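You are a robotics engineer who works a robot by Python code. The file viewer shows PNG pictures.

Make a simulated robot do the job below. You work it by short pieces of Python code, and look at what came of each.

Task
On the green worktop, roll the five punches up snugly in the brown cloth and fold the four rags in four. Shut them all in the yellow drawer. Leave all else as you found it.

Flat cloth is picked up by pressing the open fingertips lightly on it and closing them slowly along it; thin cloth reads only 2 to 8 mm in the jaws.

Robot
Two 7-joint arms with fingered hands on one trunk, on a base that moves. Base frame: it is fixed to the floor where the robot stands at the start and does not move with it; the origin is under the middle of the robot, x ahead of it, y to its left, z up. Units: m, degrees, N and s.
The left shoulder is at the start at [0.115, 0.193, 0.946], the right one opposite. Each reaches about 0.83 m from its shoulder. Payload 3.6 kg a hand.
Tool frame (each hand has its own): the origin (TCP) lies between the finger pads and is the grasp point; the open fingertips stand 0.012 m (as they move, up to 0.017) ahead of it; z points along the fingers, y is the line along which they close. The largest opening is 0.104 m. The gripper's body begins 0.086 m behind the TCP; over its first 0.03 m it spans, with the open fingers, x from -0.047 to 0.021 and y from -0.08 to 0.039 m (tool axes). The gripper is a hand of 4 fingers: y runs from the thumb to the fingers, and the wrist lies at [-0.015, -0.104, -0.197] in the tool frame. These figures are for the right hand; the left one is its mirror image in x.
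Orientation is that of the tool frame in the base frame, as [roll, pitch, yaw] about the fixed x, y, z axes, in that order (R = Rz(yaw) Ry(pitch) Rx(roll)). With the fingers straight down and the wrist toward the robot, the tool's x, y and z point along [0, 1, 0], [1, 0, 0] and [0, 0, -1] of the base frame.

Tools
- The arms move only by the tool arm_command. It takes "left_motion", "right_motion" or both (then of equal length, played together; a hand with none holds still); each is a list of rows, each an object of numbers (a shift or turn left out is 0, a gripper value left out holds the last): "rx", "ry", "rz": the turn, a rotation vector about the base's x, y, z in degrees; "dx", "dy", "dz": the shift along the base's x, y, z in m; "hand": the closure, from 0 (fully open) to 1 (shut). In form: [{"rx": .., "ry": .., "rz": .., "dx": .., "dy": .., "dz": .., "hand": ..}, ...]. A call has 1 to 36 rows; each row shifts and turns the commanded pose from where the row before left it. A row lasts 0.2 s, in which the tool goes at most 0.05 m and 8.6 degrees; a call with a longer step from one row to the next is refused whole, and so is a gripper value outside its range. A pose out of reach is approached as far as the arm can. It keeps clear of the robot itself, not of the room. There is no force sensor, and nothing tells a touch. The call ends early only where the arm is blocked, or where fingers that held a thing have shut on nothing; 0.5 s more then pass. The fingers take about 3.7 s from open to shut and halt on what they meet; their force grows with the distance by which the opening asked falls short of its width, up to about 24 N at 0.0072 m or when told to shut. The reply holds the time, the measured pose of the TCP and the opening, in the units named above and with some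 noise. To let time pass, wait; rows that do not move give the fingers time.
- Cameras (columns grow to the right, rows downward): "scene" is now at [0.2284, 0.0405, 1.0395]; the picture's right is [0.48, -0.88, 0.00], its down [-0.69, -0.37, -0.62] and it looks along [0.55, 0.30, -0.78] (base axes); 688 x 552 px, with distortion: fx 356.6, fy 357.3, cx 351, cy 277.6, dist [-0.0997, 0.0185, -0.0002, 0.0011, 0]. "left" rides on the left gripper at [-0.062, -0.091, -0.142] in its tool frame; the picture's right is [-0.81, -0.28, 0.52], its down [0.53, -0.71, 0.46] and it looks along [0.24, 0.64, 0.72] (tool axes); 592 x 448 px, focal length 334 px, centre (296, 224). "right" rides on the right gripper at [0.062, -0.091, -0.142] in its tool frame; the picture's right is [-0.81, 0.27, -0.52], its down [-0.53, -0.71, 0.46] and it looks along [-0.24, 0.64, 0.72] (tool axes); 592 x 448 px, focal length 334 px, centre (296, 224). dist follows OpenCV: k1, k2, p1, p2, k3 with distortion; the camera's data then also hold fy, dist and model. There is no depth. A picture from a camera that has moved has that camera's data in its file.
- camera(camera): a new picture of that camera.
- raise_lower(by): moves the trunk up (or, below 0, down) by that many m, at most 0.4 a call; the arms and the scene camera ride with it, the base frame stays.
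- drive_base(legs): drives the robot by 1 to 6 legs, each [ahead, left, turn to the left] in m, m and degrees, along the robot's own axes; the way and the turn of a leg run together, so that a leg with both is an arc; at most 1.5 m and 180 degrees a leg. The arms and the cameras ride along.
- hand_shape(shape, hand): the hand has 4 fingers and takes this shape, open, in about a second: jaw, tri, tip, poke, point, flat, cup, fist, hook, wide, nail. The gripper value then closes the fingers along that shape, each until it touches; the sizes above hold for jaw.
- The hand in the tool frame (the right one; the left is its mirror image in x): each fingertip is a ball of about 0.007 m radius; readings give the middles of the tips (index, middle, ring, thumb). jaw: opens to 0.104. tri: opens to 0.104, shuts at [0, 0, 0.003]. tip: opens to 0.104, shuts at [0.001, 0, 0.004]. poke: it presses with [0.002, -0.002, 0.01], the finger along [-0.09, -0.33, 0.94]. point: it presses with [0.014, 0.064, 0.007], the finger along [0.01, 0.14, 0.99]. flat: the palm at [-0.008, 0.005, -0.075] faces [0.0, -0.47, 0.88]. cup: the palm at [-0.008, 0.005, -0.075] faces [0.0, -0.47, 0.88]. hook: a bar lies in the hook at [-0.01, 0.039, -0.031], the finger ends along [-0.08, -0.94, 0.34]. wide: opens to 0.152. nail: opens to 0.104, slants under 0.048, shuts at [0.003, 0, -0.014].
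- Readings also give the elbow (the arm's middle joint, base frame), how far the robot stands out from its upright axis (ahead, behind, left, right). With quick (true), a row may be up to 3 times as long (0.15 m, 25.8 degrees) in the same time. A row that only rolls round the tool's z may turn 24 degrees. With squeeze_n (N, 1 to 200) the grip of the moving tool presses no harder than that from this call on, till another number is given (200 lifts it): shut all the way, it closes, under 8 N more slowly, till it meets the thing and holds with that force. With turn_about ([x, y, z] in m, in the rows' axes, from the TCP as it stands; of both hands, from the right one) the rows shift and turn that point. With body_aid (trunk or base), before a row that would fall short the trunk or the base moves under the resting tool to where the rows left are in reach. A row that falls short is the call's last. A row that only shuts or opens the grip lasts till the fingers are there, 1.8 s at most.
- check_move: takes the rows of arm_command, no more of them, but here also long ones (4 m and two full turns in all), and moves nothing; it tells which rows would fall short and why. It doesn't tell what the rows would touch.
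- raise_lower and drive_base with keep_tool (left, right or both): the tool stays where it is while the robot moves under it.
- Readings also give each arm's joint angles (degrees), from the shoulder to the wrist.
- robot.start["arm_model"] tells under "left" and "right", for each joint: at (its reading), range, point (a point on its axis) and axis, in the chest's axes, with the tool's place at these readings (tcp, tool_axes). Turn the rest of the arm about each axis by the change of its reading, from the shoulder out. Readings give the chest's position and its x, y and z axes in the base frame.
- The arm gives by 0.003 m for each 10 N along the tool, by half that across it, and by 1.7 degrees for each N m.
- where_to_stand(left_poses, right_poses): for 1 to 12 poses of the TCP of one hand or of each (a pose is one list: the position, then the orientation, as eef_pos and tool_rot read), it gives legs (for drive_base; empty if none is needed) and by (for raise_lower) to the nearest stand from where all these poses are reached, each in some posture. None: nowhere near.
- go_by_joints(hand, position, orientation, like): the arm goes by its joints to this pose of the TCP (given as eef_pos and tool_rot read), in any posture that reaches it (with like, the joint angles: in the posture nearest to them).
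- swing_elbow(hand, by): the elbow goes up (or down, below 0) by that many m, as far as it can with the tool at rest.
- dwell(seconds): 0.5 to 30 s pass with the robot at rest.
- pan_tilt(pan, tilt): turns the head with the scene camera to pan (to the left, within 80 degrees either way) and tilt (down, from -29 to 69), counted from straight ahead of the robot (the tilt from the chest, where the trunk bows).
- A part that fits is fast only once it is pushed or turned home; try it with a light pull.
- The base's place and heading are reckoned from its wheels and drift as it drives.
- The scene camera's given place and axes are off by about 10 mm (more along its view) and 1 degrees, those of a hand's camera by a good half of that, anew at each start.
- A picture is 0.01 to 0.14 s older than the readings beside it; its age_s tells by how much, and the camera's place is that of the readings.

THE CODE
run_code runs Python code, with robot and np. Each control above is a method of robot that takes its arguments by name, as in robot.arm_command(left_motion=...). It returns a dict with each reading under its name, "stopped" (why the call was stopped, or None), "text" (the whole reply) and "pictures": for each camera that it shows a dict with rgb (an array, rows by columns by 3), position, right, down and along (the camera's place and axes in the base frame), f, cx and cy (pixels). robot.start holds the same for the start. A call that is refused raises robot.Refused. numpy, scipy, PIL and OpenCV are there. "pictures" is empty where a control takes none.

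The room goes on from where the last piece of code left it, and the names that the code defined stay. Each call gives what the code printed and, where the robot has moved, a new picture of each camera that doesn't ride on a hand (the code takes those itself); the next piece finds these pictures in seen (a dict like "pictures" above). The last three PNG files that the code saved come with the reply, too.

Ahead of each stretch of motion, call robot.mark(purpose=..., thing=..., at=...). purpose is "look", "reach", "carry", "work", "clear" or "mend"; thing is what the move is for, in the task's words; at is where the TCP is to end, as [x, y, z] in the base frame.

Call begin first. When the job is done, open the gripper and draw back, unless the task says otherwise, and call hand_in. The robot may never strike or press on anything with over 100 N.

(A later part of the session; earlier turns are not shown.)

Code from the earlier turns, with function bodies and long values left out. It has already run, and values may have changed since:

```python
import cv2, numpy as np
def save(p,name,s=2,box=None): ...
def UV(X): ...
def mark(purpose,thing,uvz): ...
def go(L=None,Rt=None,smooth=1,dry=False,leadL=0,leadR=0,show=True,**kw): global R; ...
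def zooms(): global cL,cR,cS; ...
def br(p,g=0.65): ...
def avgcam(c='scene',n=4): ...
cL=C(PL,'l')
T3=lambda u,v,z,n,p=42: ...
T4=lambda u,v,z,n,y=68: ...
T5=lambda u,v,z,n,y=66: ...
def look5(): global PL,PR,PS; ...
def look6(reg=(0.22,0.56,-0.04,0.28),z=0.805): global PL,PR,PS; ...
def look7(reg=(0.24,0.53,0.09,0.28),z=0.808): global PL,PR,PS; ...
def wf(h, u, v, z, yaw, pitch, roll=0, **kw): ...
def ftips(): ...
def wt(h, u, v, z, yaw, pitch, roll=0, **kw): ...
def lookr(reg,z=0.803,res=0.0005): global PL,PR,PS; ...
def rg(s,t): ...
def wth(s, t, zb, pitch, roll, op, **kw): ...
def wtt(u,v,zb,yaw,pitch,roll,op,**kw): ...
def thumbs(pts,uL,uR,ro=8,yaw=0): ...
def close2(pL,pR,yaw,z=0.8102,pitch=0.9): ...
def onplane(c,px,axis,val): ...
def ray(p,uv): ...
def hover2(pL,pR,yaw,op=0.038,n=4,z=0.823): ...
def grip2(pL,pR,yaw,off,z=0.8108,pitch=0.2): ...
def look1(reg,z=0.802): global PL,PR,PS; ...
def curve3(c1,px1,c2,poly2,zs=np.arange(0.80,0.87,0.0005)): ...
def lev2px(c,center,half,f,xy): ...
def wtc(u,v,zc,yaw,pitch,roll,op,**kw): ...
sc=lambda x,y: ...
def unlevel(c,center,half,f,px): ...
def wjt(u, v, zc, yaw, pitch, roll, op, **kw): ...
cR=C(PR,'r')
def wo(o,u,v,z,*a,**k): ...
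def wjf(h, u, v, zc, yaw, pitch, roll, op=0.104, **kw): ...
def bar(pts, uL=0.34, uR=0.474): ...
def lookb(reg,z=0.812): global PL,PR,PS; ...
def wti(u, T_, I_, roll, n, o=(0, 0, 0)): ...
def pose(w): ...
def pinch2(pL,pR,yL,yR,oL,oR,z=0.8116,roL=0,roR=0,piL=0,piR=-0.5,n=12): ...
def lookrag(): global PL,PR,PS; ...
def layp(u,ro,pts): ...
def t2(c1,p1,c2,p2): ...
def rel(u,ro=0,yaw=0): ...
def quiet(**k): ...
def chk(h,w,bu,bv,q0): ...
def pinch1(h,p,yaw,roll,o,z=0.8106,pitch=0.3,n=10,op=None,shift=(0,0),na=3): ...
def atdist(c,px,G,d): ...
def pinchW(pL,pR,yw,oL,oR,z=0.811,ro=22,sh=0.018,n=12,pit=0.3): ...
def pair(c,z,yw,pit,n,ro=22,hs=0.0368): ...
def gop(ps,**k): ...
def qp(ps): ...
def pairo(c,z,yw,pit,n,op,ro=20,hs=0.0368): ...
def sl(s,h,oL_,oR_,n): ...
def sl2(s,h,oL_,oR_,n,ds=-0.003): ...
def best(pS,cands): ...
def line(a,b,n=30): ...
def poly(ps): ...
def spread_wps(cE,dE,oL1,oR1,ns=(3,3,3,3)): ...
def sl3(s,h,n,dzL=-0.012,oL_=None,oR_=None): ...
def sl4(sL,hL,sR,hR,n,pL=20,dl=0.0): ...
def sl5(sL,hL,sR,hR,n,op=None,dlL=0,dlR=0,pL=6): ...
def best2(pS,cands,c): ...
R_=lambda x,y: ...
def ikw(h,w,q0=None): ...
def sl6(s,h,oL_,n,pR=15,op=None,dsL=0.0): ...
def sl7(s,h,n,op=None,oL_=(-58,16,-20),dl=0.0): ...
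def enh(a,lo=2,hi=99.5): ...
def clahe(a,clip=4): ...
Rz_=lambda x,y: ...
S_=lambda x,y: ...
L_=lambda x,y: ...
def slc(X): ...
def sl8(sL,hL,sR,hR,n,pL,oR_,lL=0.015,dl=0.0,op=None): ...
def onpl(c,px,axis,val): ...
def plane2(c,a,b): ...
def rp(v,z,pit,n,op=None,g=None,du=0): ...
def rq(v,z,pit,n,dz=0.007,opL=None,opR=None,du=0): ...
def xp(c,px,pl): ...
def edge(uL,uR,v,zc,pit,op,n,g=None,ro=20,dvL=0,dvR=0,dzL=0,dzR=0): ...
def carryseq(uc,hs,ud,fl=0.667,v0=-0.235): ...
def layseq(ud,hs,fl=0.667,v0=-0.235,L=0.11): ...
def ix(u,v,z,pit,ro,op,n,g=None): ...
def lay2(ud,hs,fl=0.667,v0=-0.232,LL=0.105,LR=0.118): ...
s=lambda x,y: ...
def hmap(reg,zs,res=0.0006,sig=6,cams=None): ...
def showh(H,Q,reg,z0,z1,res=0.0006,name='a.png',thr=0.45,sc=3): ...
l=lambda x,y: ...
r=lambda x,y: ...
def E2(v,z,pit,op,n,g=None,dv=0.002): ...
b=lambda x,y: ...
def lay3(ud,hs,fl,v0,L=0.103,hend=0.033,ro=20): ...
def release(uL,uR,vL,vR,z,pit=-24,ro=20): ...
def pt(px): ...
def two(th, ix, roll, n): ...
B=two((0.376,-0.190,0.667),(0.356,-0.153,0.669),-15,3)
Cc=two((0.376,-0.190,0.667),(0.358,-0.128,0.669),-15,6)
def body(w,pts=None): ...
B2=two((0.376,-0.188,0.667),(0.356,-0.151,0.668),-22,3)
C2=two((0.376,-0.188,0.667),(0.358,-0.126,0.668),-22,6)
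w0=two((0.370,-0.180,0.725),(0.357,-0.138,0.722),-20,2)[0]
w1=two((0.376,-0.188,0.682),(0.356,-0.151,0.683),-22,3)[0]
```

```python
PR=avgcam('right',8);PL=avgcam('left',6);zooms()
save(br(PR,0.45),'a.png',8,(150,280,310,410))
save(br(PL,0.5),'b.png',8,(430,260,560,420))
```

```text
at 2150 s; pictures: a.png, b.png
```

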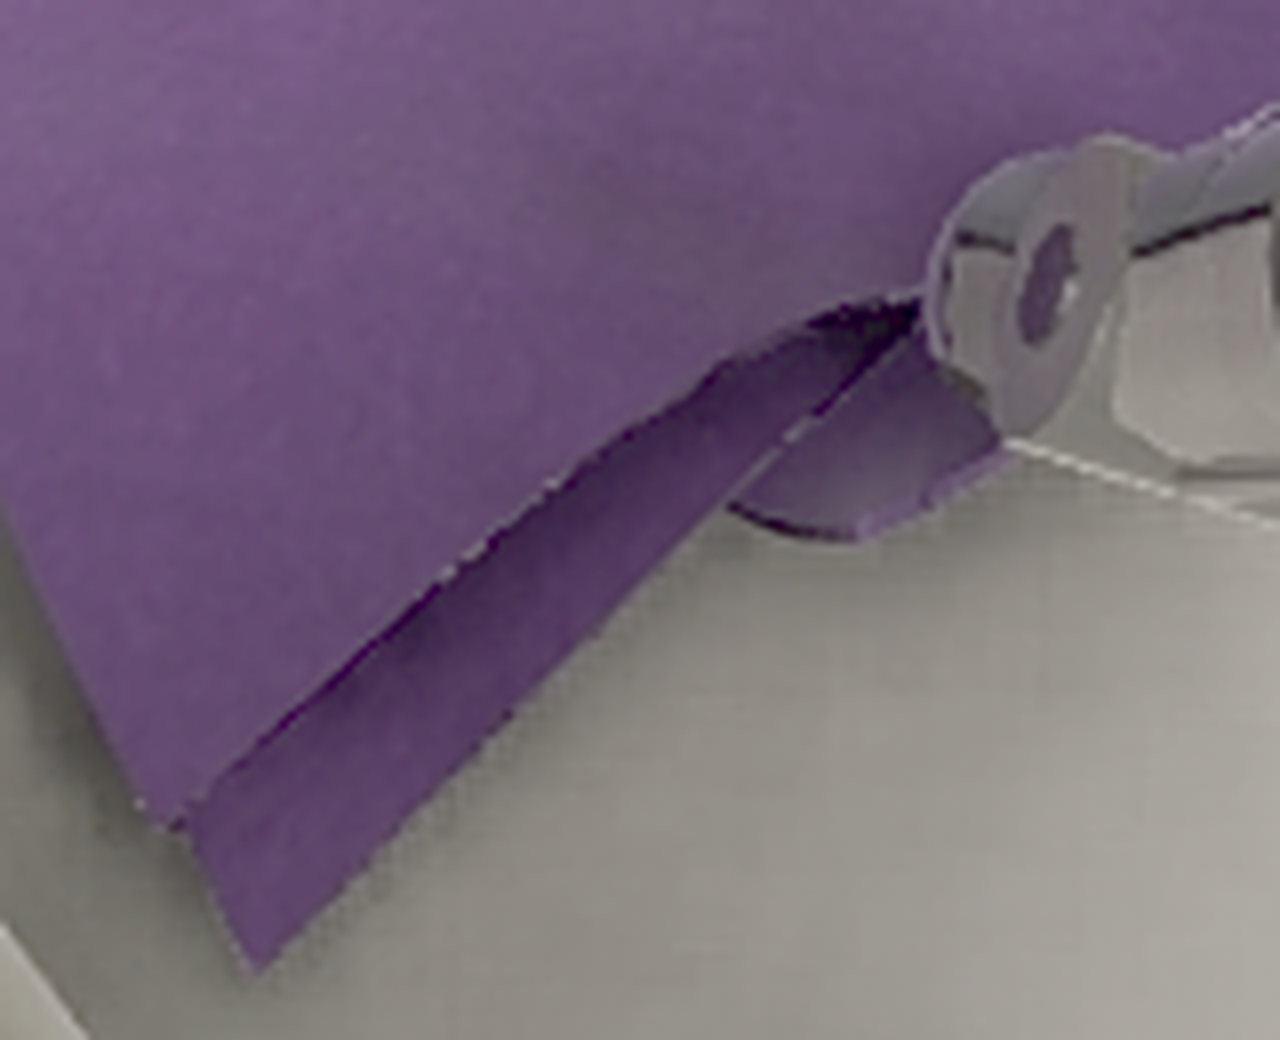

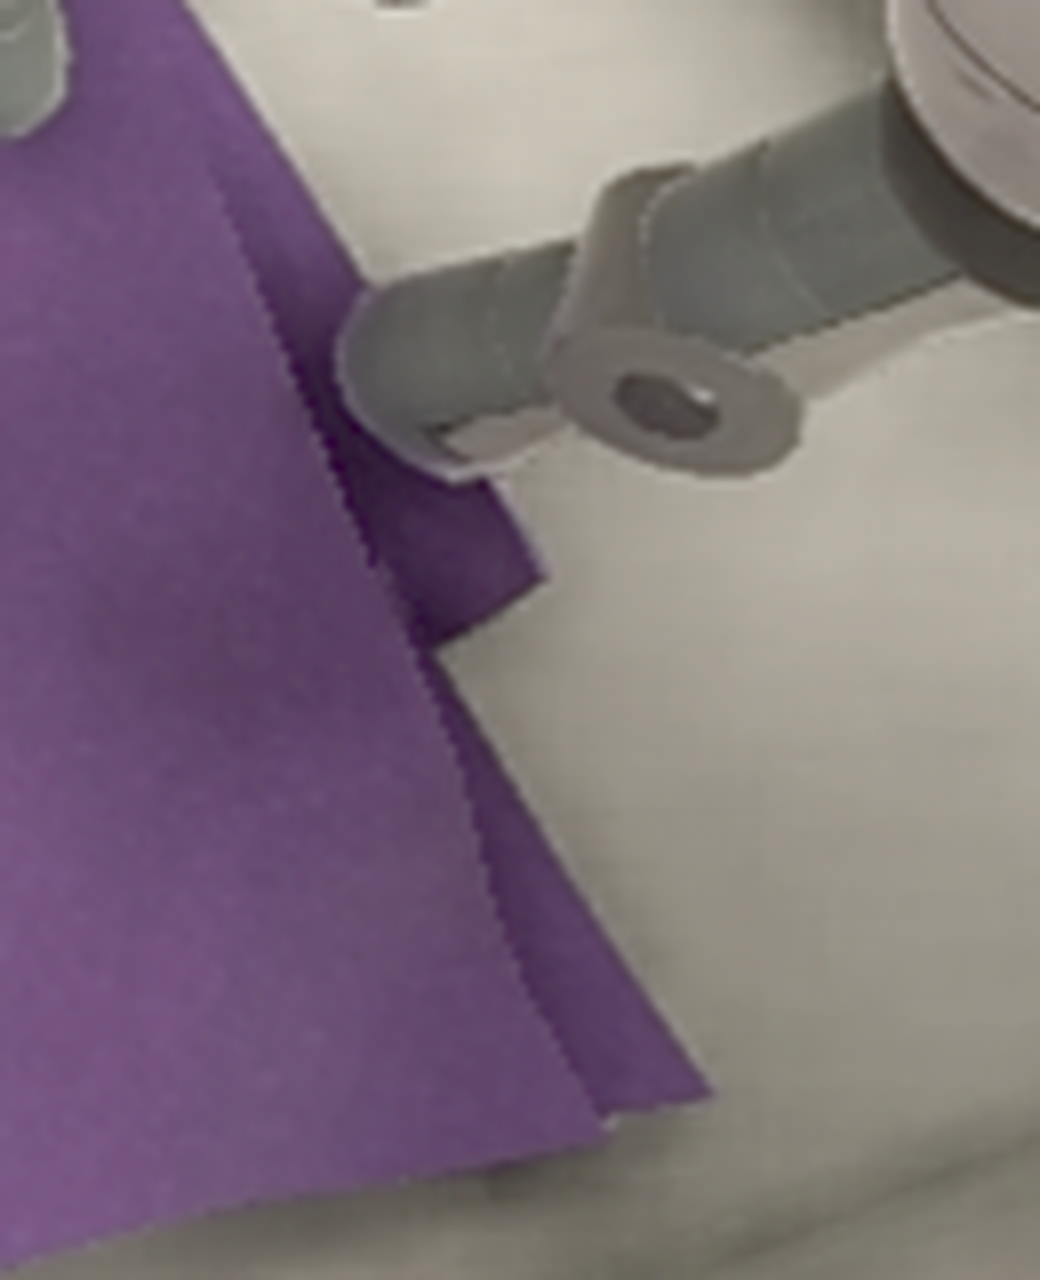

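```python
for n_,a,b in [('low',(498.1,332.3),(256.9,347.3)),('L2',(519,396.9),(181.9,401.5)),('L1',(506.3,401.5),(170.6,383.5))]:
    print(n_,t2(cL,a,cR,b))
reg=(0.25,0.40,-0.255,-0.10)
H,Q=hmap(reg,np.arange(0.654,0.70,0.0007),sig=7)
showh(H,Q,reg,0.655,0.69,name='a.png',thr=0.3)
save(br(PR,0.45),'b.png',5,(50,130,330,410))
```

```text
low (array([ 0.378, -0.206,  0.673]), 0.0007)
L2 (array([ 0.371, -0.244,  0.662]), 0.0006)
L1 (array([ 0.362, -0.244,  0.665]), 0.0006)
at 2150 s; pictures: a.png, b.png
```

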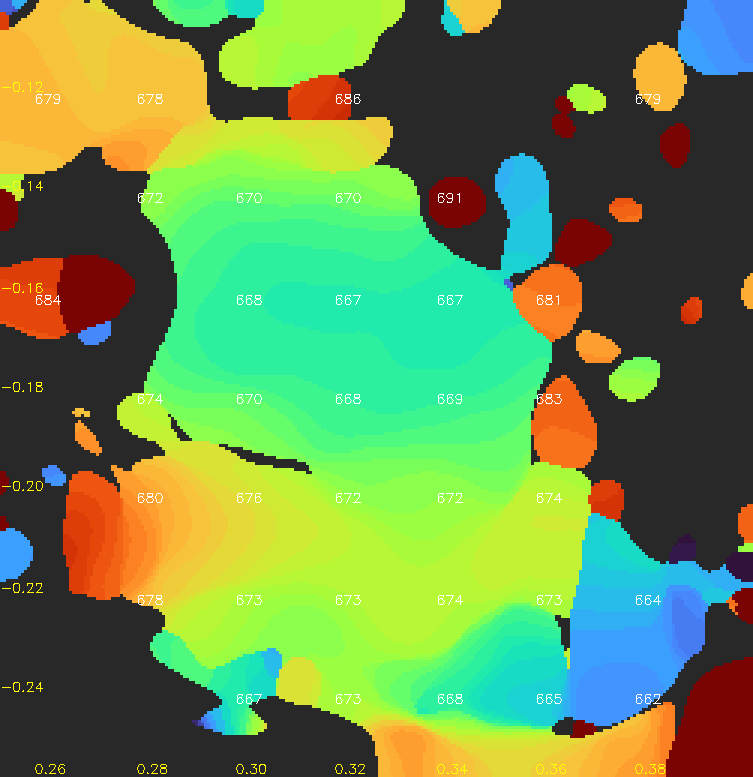

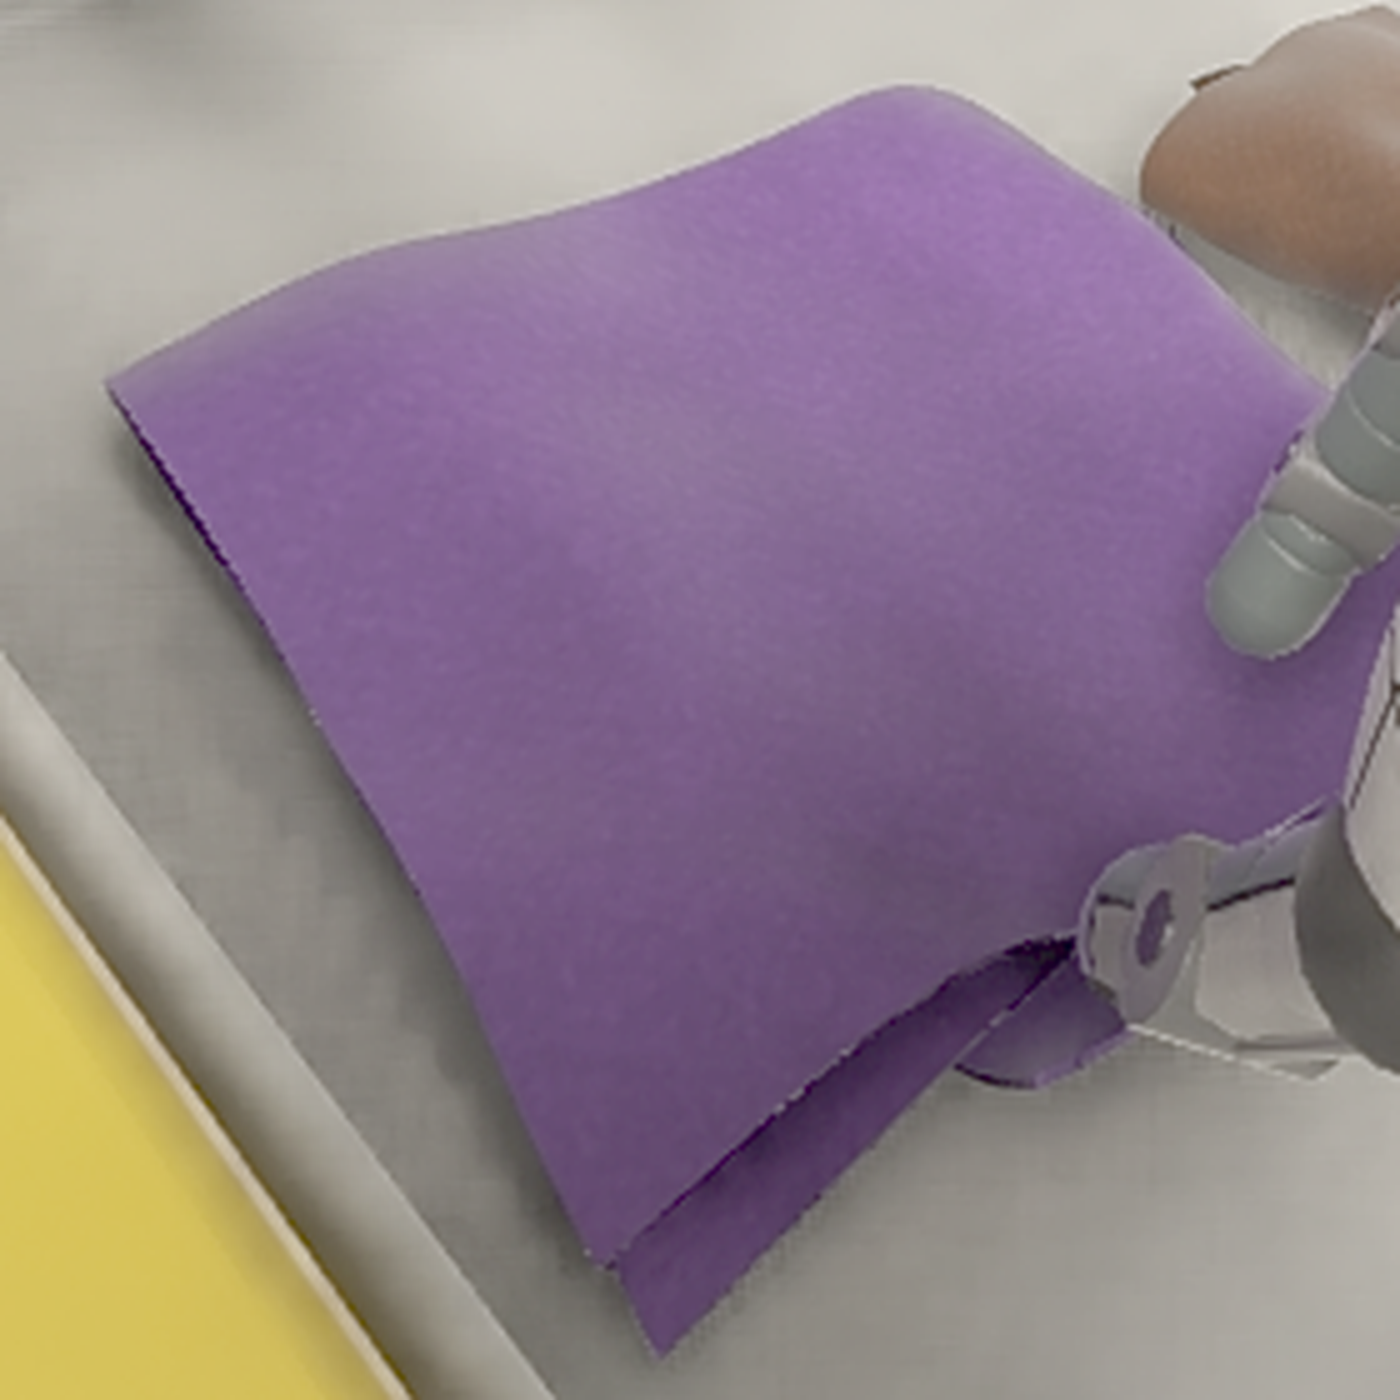

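```python
mark('work','purple rag',(0.366,-0.169,0.671))
w1=two((0.376,-0.188,0.6665),(0.357,-0.151,0.6695),-22,3)[0]
go(Rt=[w1],smooth=0);ftips()
lookr((0.30,0.42,-0.26,-0.09),z=0.665,res=0.0003)
```

```text
left uvz [ 0.2723 -0.1486  0.7608] ypr [  0.1 -12.1  16.8] open 0.0377 tip q [ 52.  29. -77. 107.  15. -67.  85.] elb [-0.07 -0.31  1.  ]
right uvz [ 0.368  -0.1678  0.6749] ypr [ 27.2   4.1 -21.9] open 0.0287 tip q [ 32.  47. -63.  90.  54. -12.  12.] elb [ 0.66 -0.4   1.02]
t 2151.4 base [ 0.2531 -0.5146] 0.5 chest [ 0.2532 -0.4853  1.2489]
 err right [0.2 1.3 3.7] tips z [0.6656 0.7087 0.7091 0.6636]
left [[0.2728, -0.1249, 0.7523], [0.2505, -0.1436, 0.8029], [0.2323, -0.1464, 0.8068], [0.2729, -0.1742, 0.7634]]
right [[0.3561, -0.1501, 0.6726], [0.3935, -0.1624, 0.7157], [0.4108, -0.1567, 0.7161], [0.3761, -0.188, 0.6706]]
at 2151 s; pictures: scene, a.png, b.png, c.png
```

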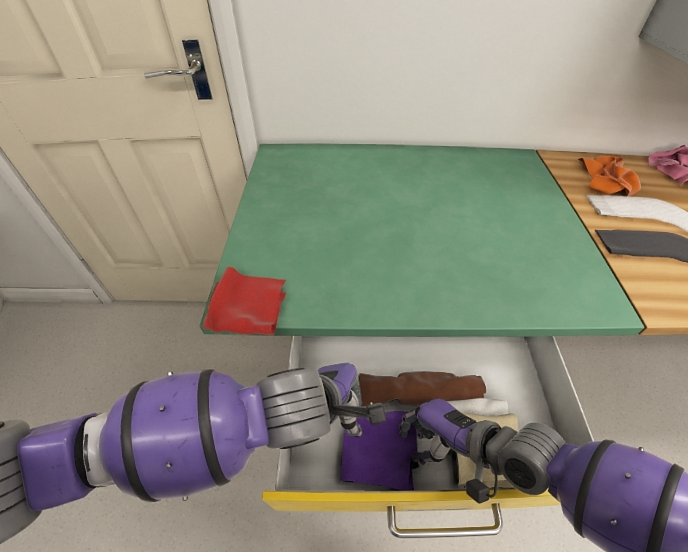

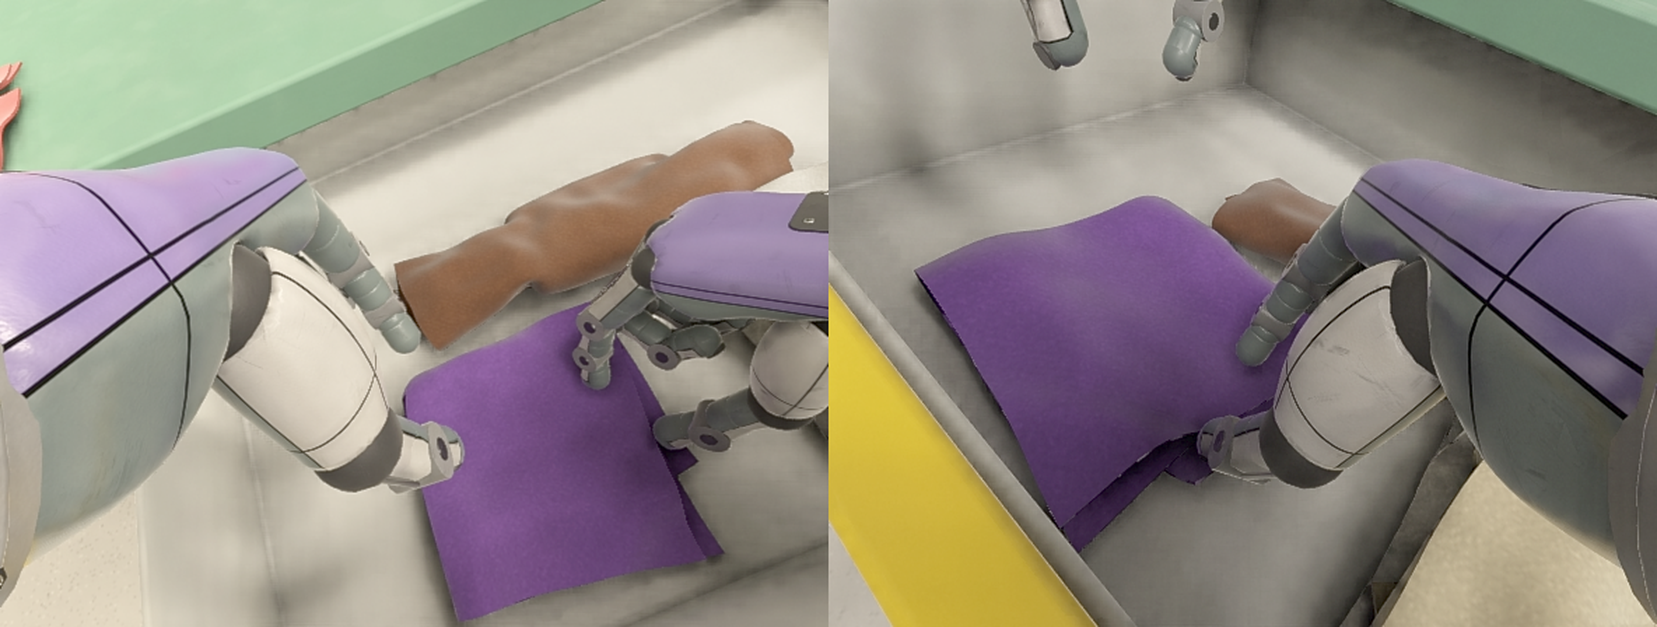

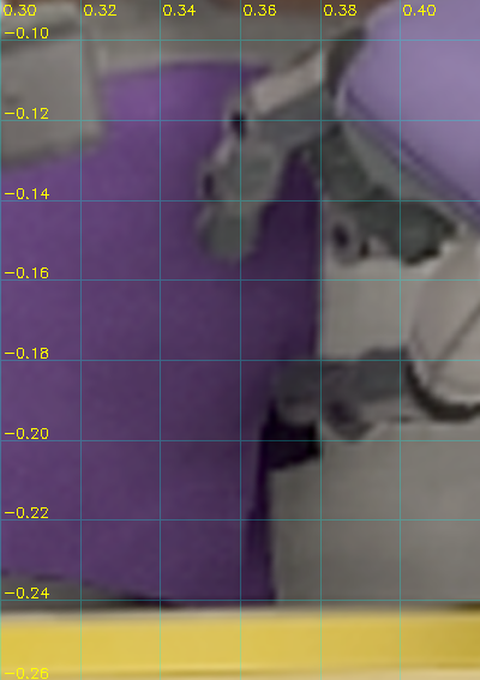

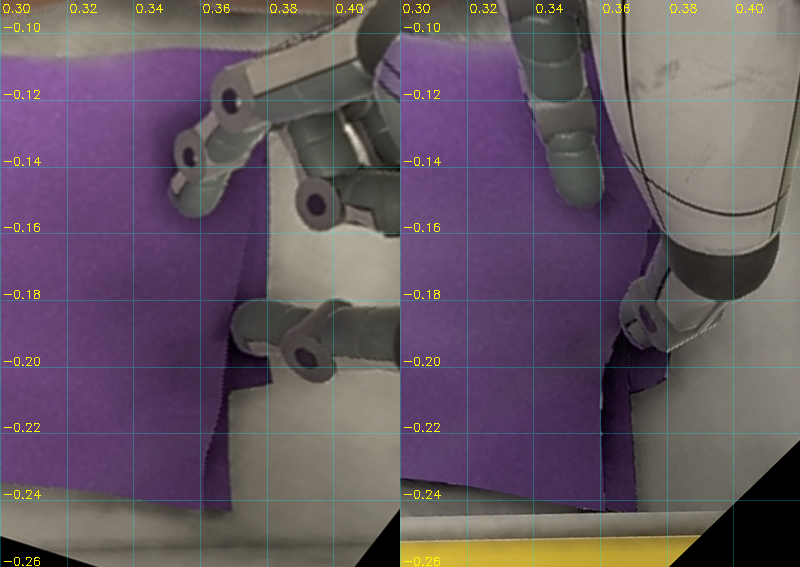

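```python
w1=two((0.376,-0.188,0.6685),(0.357,-0.150,0.6712),-22,1)[0]
w2=two((0.376,-0.188,0.6685),(0.358,-0.138,0.6712),-22,4)[0]
go(Rt=[w1,w2],smooth=0);ftips()
lookr((0.23,0.42,-0.26,-0.08),z=0.665,res=0.0004)
```

```text
left uvz [ 0.2723 -0.1483  0.761 ] ypr [  0.1 -12.1  16.8] open 0.0377 tip q [ 52.  29. -77. 107.  15. -67.  85.] elb [-0.07 -0.31  1.  ]
right uvz [ 0.3675 -0.1618  0.6754] ypr [ 20.    2.9 -22. ] open 0.0403 tip q [ 23.  42. -48.  93.  41. -19.  21.] elb [ 0.64 -0.44  1.  ]
t 2152.9 base [ 0.2531 -0.5146] 0.5 chest [ 0.2532 -0.485   1.2488]
 err right [-0.8  0.9  2.3] tips z [0.6664 0.7093 0.7107 0.6639]
left [[0.2728, -0.1246, 0.7525], [0.2504, -0.1433, 0.8031], [0.2323, -0.1461, 0.807], [0.2729, -0.1739, 0.7636]]
right [[0.3566, -0.1365, 0.6734], [0.3933, -0.1588, 0.7163], [0.4121, -0.155, 0.7177], [0.376, -0.1871, 0.6709]]
at 2153 s; pictures: scene, a.png, b.png, c.png
```

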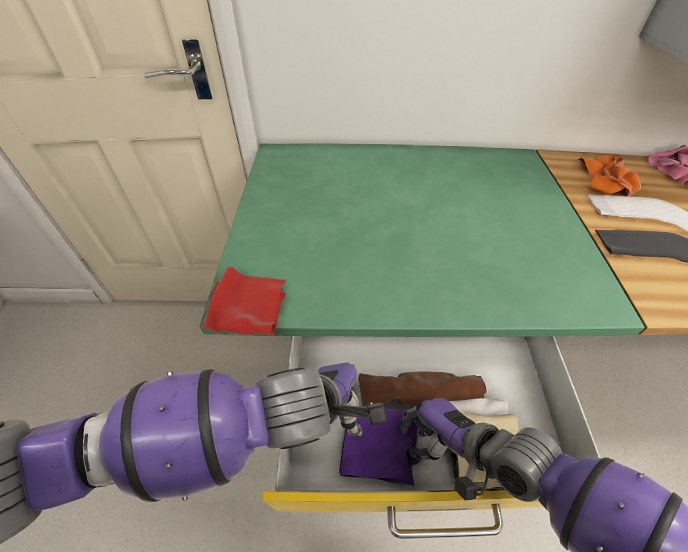

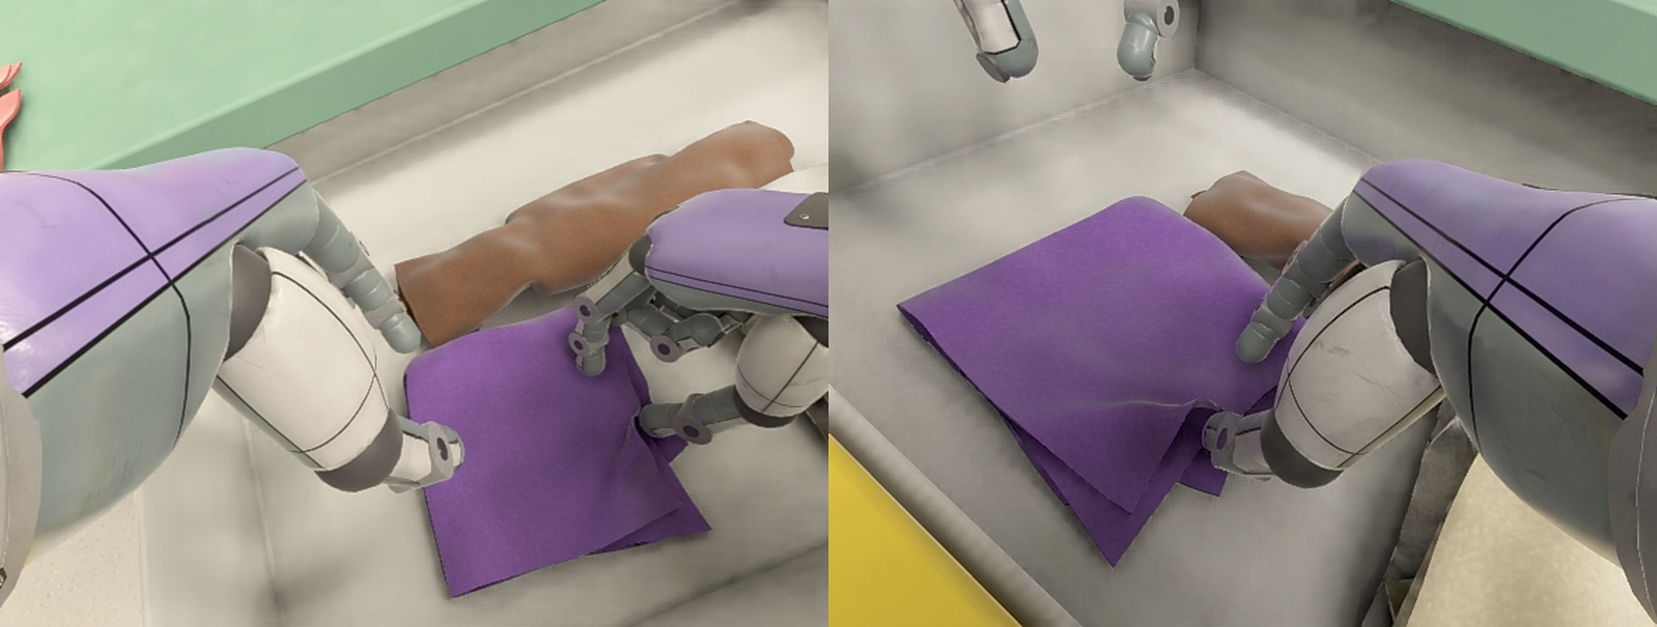

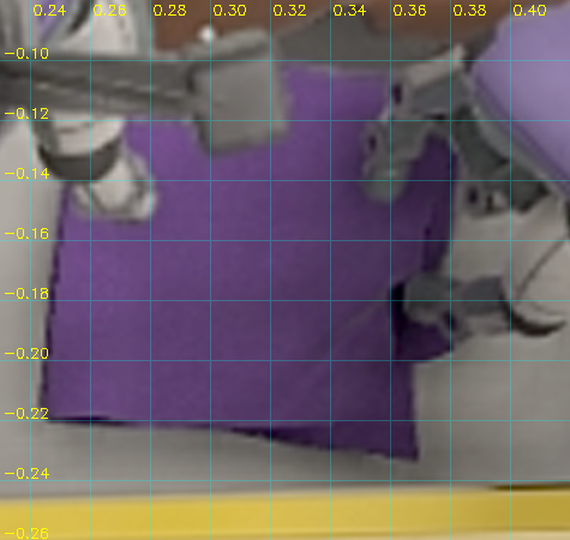

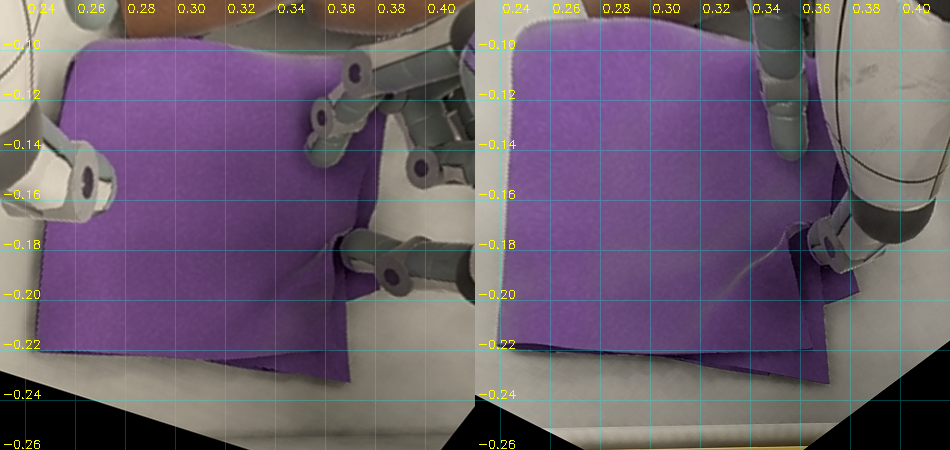

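```python
w2=two((0.378,-0.188,0.6702),(0.359,-0.138,0.6727),-22,3)[0]
go(Rt=[w2],smooth=0);ftips()
lookr((0.23,0.42,-0.26,-0.08),z=0.665,res=0.0004)
```

```text
left uvz [ 0.2724 -0.1482  0.7609] ypr [ -0.  -12.1  16.8] open 0.0377 tip q [ 52.  29. -77. 107.  15. -67.  85.] elb [-0.07 -0.31  1.  ]
right uvz [ 0.3703 -0.1625  0.6752] ypr [ 20.9   3.  -22.2] open 0.0307 tip q [ 24.  44. -50.  92.  43. -18.  19.] elb [ 0.64 -0.43  1.  ]
t 2154.4 base [ 0.2531 -0.5146] 0.5 chest [ 0.2533 -0.4847  1.2488]
 err right [0.5 0.2 0.5] tips z [0.6653 0.71   0.7106 0.6637]
left [[0.273, -0.1245, 0.7524], [0.2506, -0.1432, 0.803], [0.2325, -0.1459, 0.8069], [0.2729, -0.1739, 0.7635]]
right [[0.361, -0.1412, 0.6723], [0.3969, -0.1582, 0.717], [0.415, -0.1547, 0.7176], [0.3766, -0.1825, 0.6707]]
at 2154 s; pictures: scene, a.png, b.png, c.png
```

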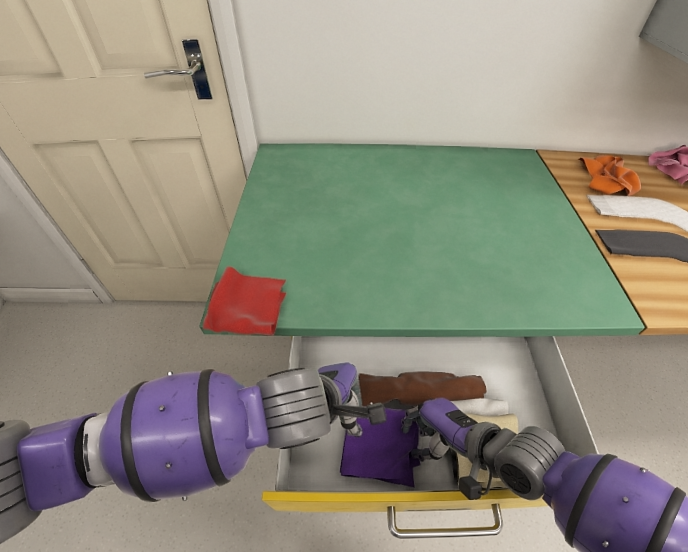

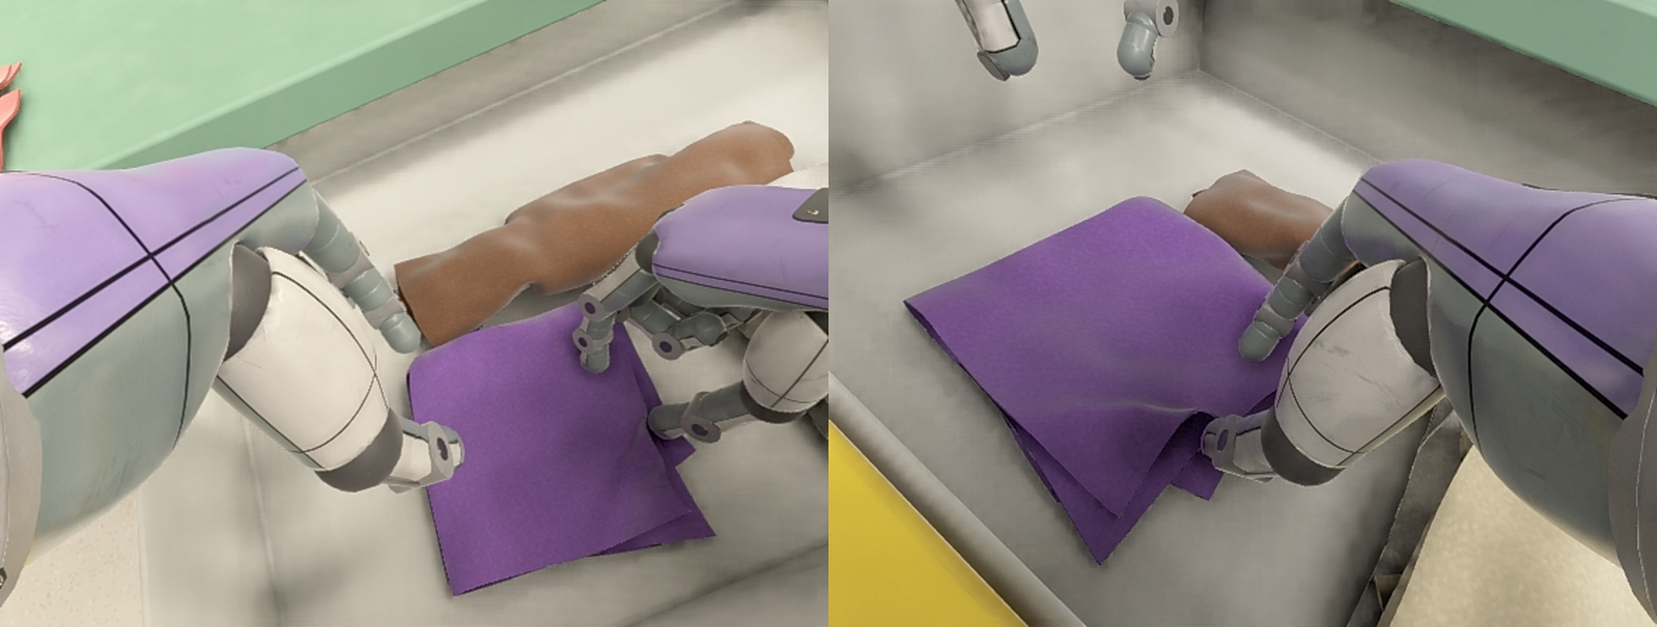

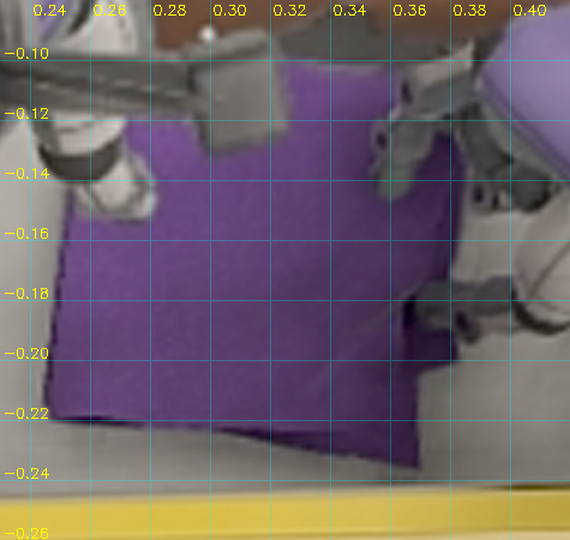

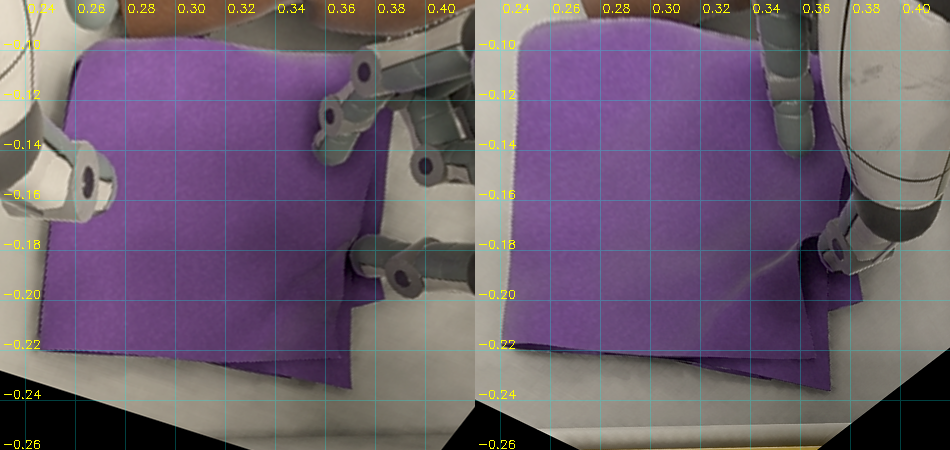

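```python
wa=two((0.379,-0.186,0.681),(0.358,-0.146,0.684),-22,2)[0]
wb=two((0.3815,-0.194,0.679),(0.354,-0.161,0.682),-22,3)[0]
print(quiet(Rt=[wa,wb]),body(wb))
go(Rt=[wa,wb],smooth=0);ftips()
lookr((0.30,0.42,-0.26,-0.09),z=0.664,res=0.0003)
```

```text
(True, 'rows 5 in reach\n') {'b1': [0.434, -0.235, 0.766], 'b2': [0.481, -0.193, 0.74], 'b3': [0.444, -0.229, 0.793], 'b4': [0.491, -0.187, 0.768], 'cam': [0.431, -0.258, 0.832], 'wrist': [0.511, -0.21, 0.853]}
left uvz [ 0.2725 -0.1482  0.761 ] ypr [ -0.  -12.1  16.8] open 0.0377 tip q [ 52.  29. -77. 107.  15. -67.  85.] elb [-0.07 -0.31  1.  ]
right uvz [ 0.3684 -0.1766  0.6835] ypr [ 40.    3.8 -22. ] open 0.0304 tip q [ 46.  50. -79.  89.  95. -12. -28.] elb [ 0.67 -0.36  1.04]
t 2156.0 base [ 0.2531 -0.5146] 0.5 chest [ 0.2532 -0.4847  1.2486]
 err right [-0.5  0.2 -0.2] tips z [0.6741 0.7167 0.7176 0.6718]
left [[0.2731, -0.1244, 0.7525], [0.2507, -0.1431, 0.8031], [0.2326, -0.1459, 0.807], [0.2731, -0.1738, 0.7636]]
right [[0.3525, -0.1607, 0.6811], [0.3922, -0.1651, 0.7237], [0.4092, -0.1558, 0.7246], [0.382, -0.1953, 0.6788]]
at 2156 s; pictures: scene, a.png, b.png, c.png
```

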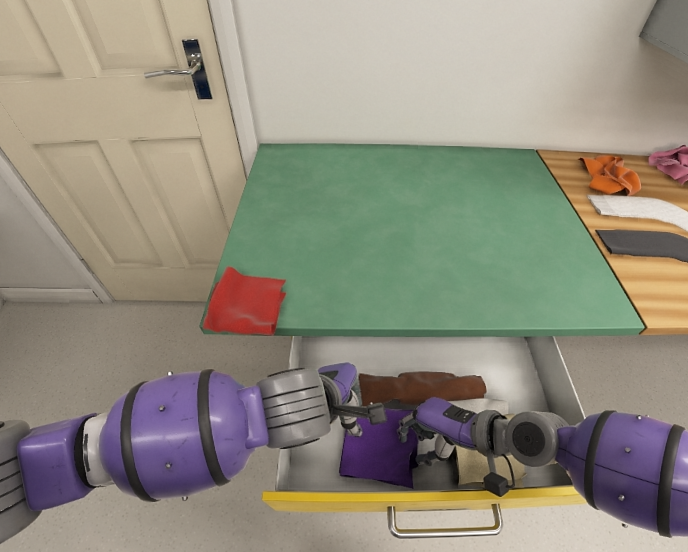

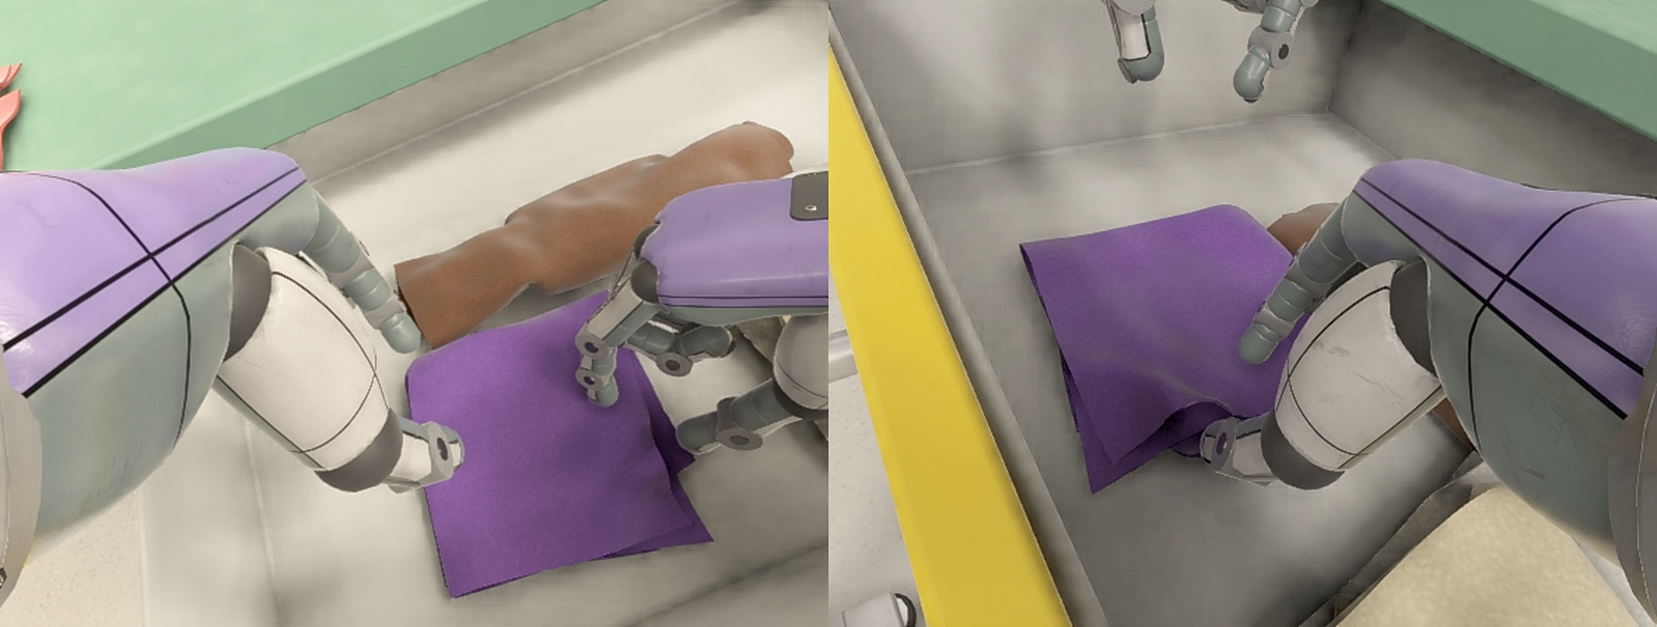

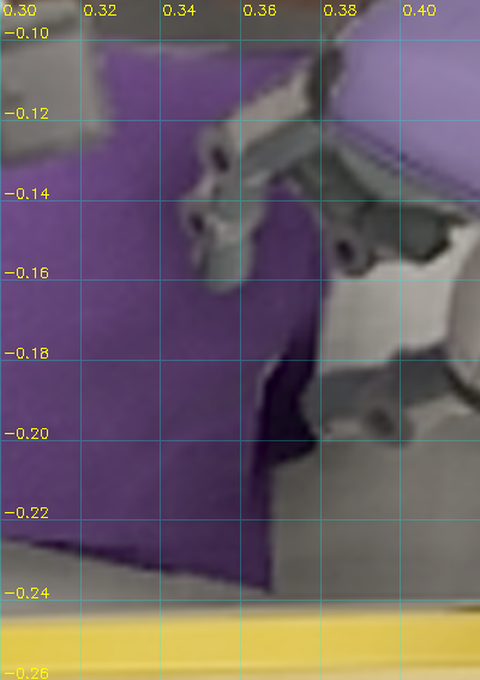

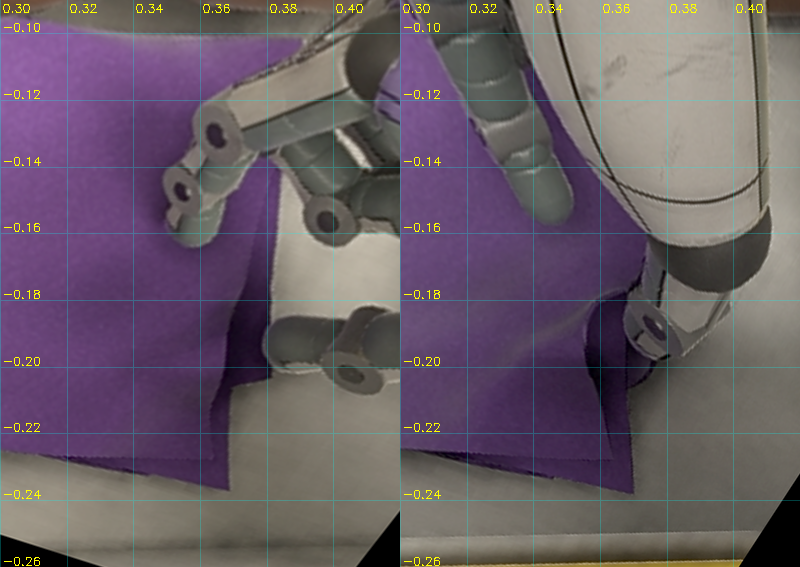

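```python
PR=avgcam('right',10);PL=avgcam('left',8);zooms()
save(br(PR,0.42),'a.png',7,(125,160,305,365))
save(br(PL,0.5),'b.png',6,(310,280,530,440))
```

```text
at 2156 s; pictures: a.png, b.png
```

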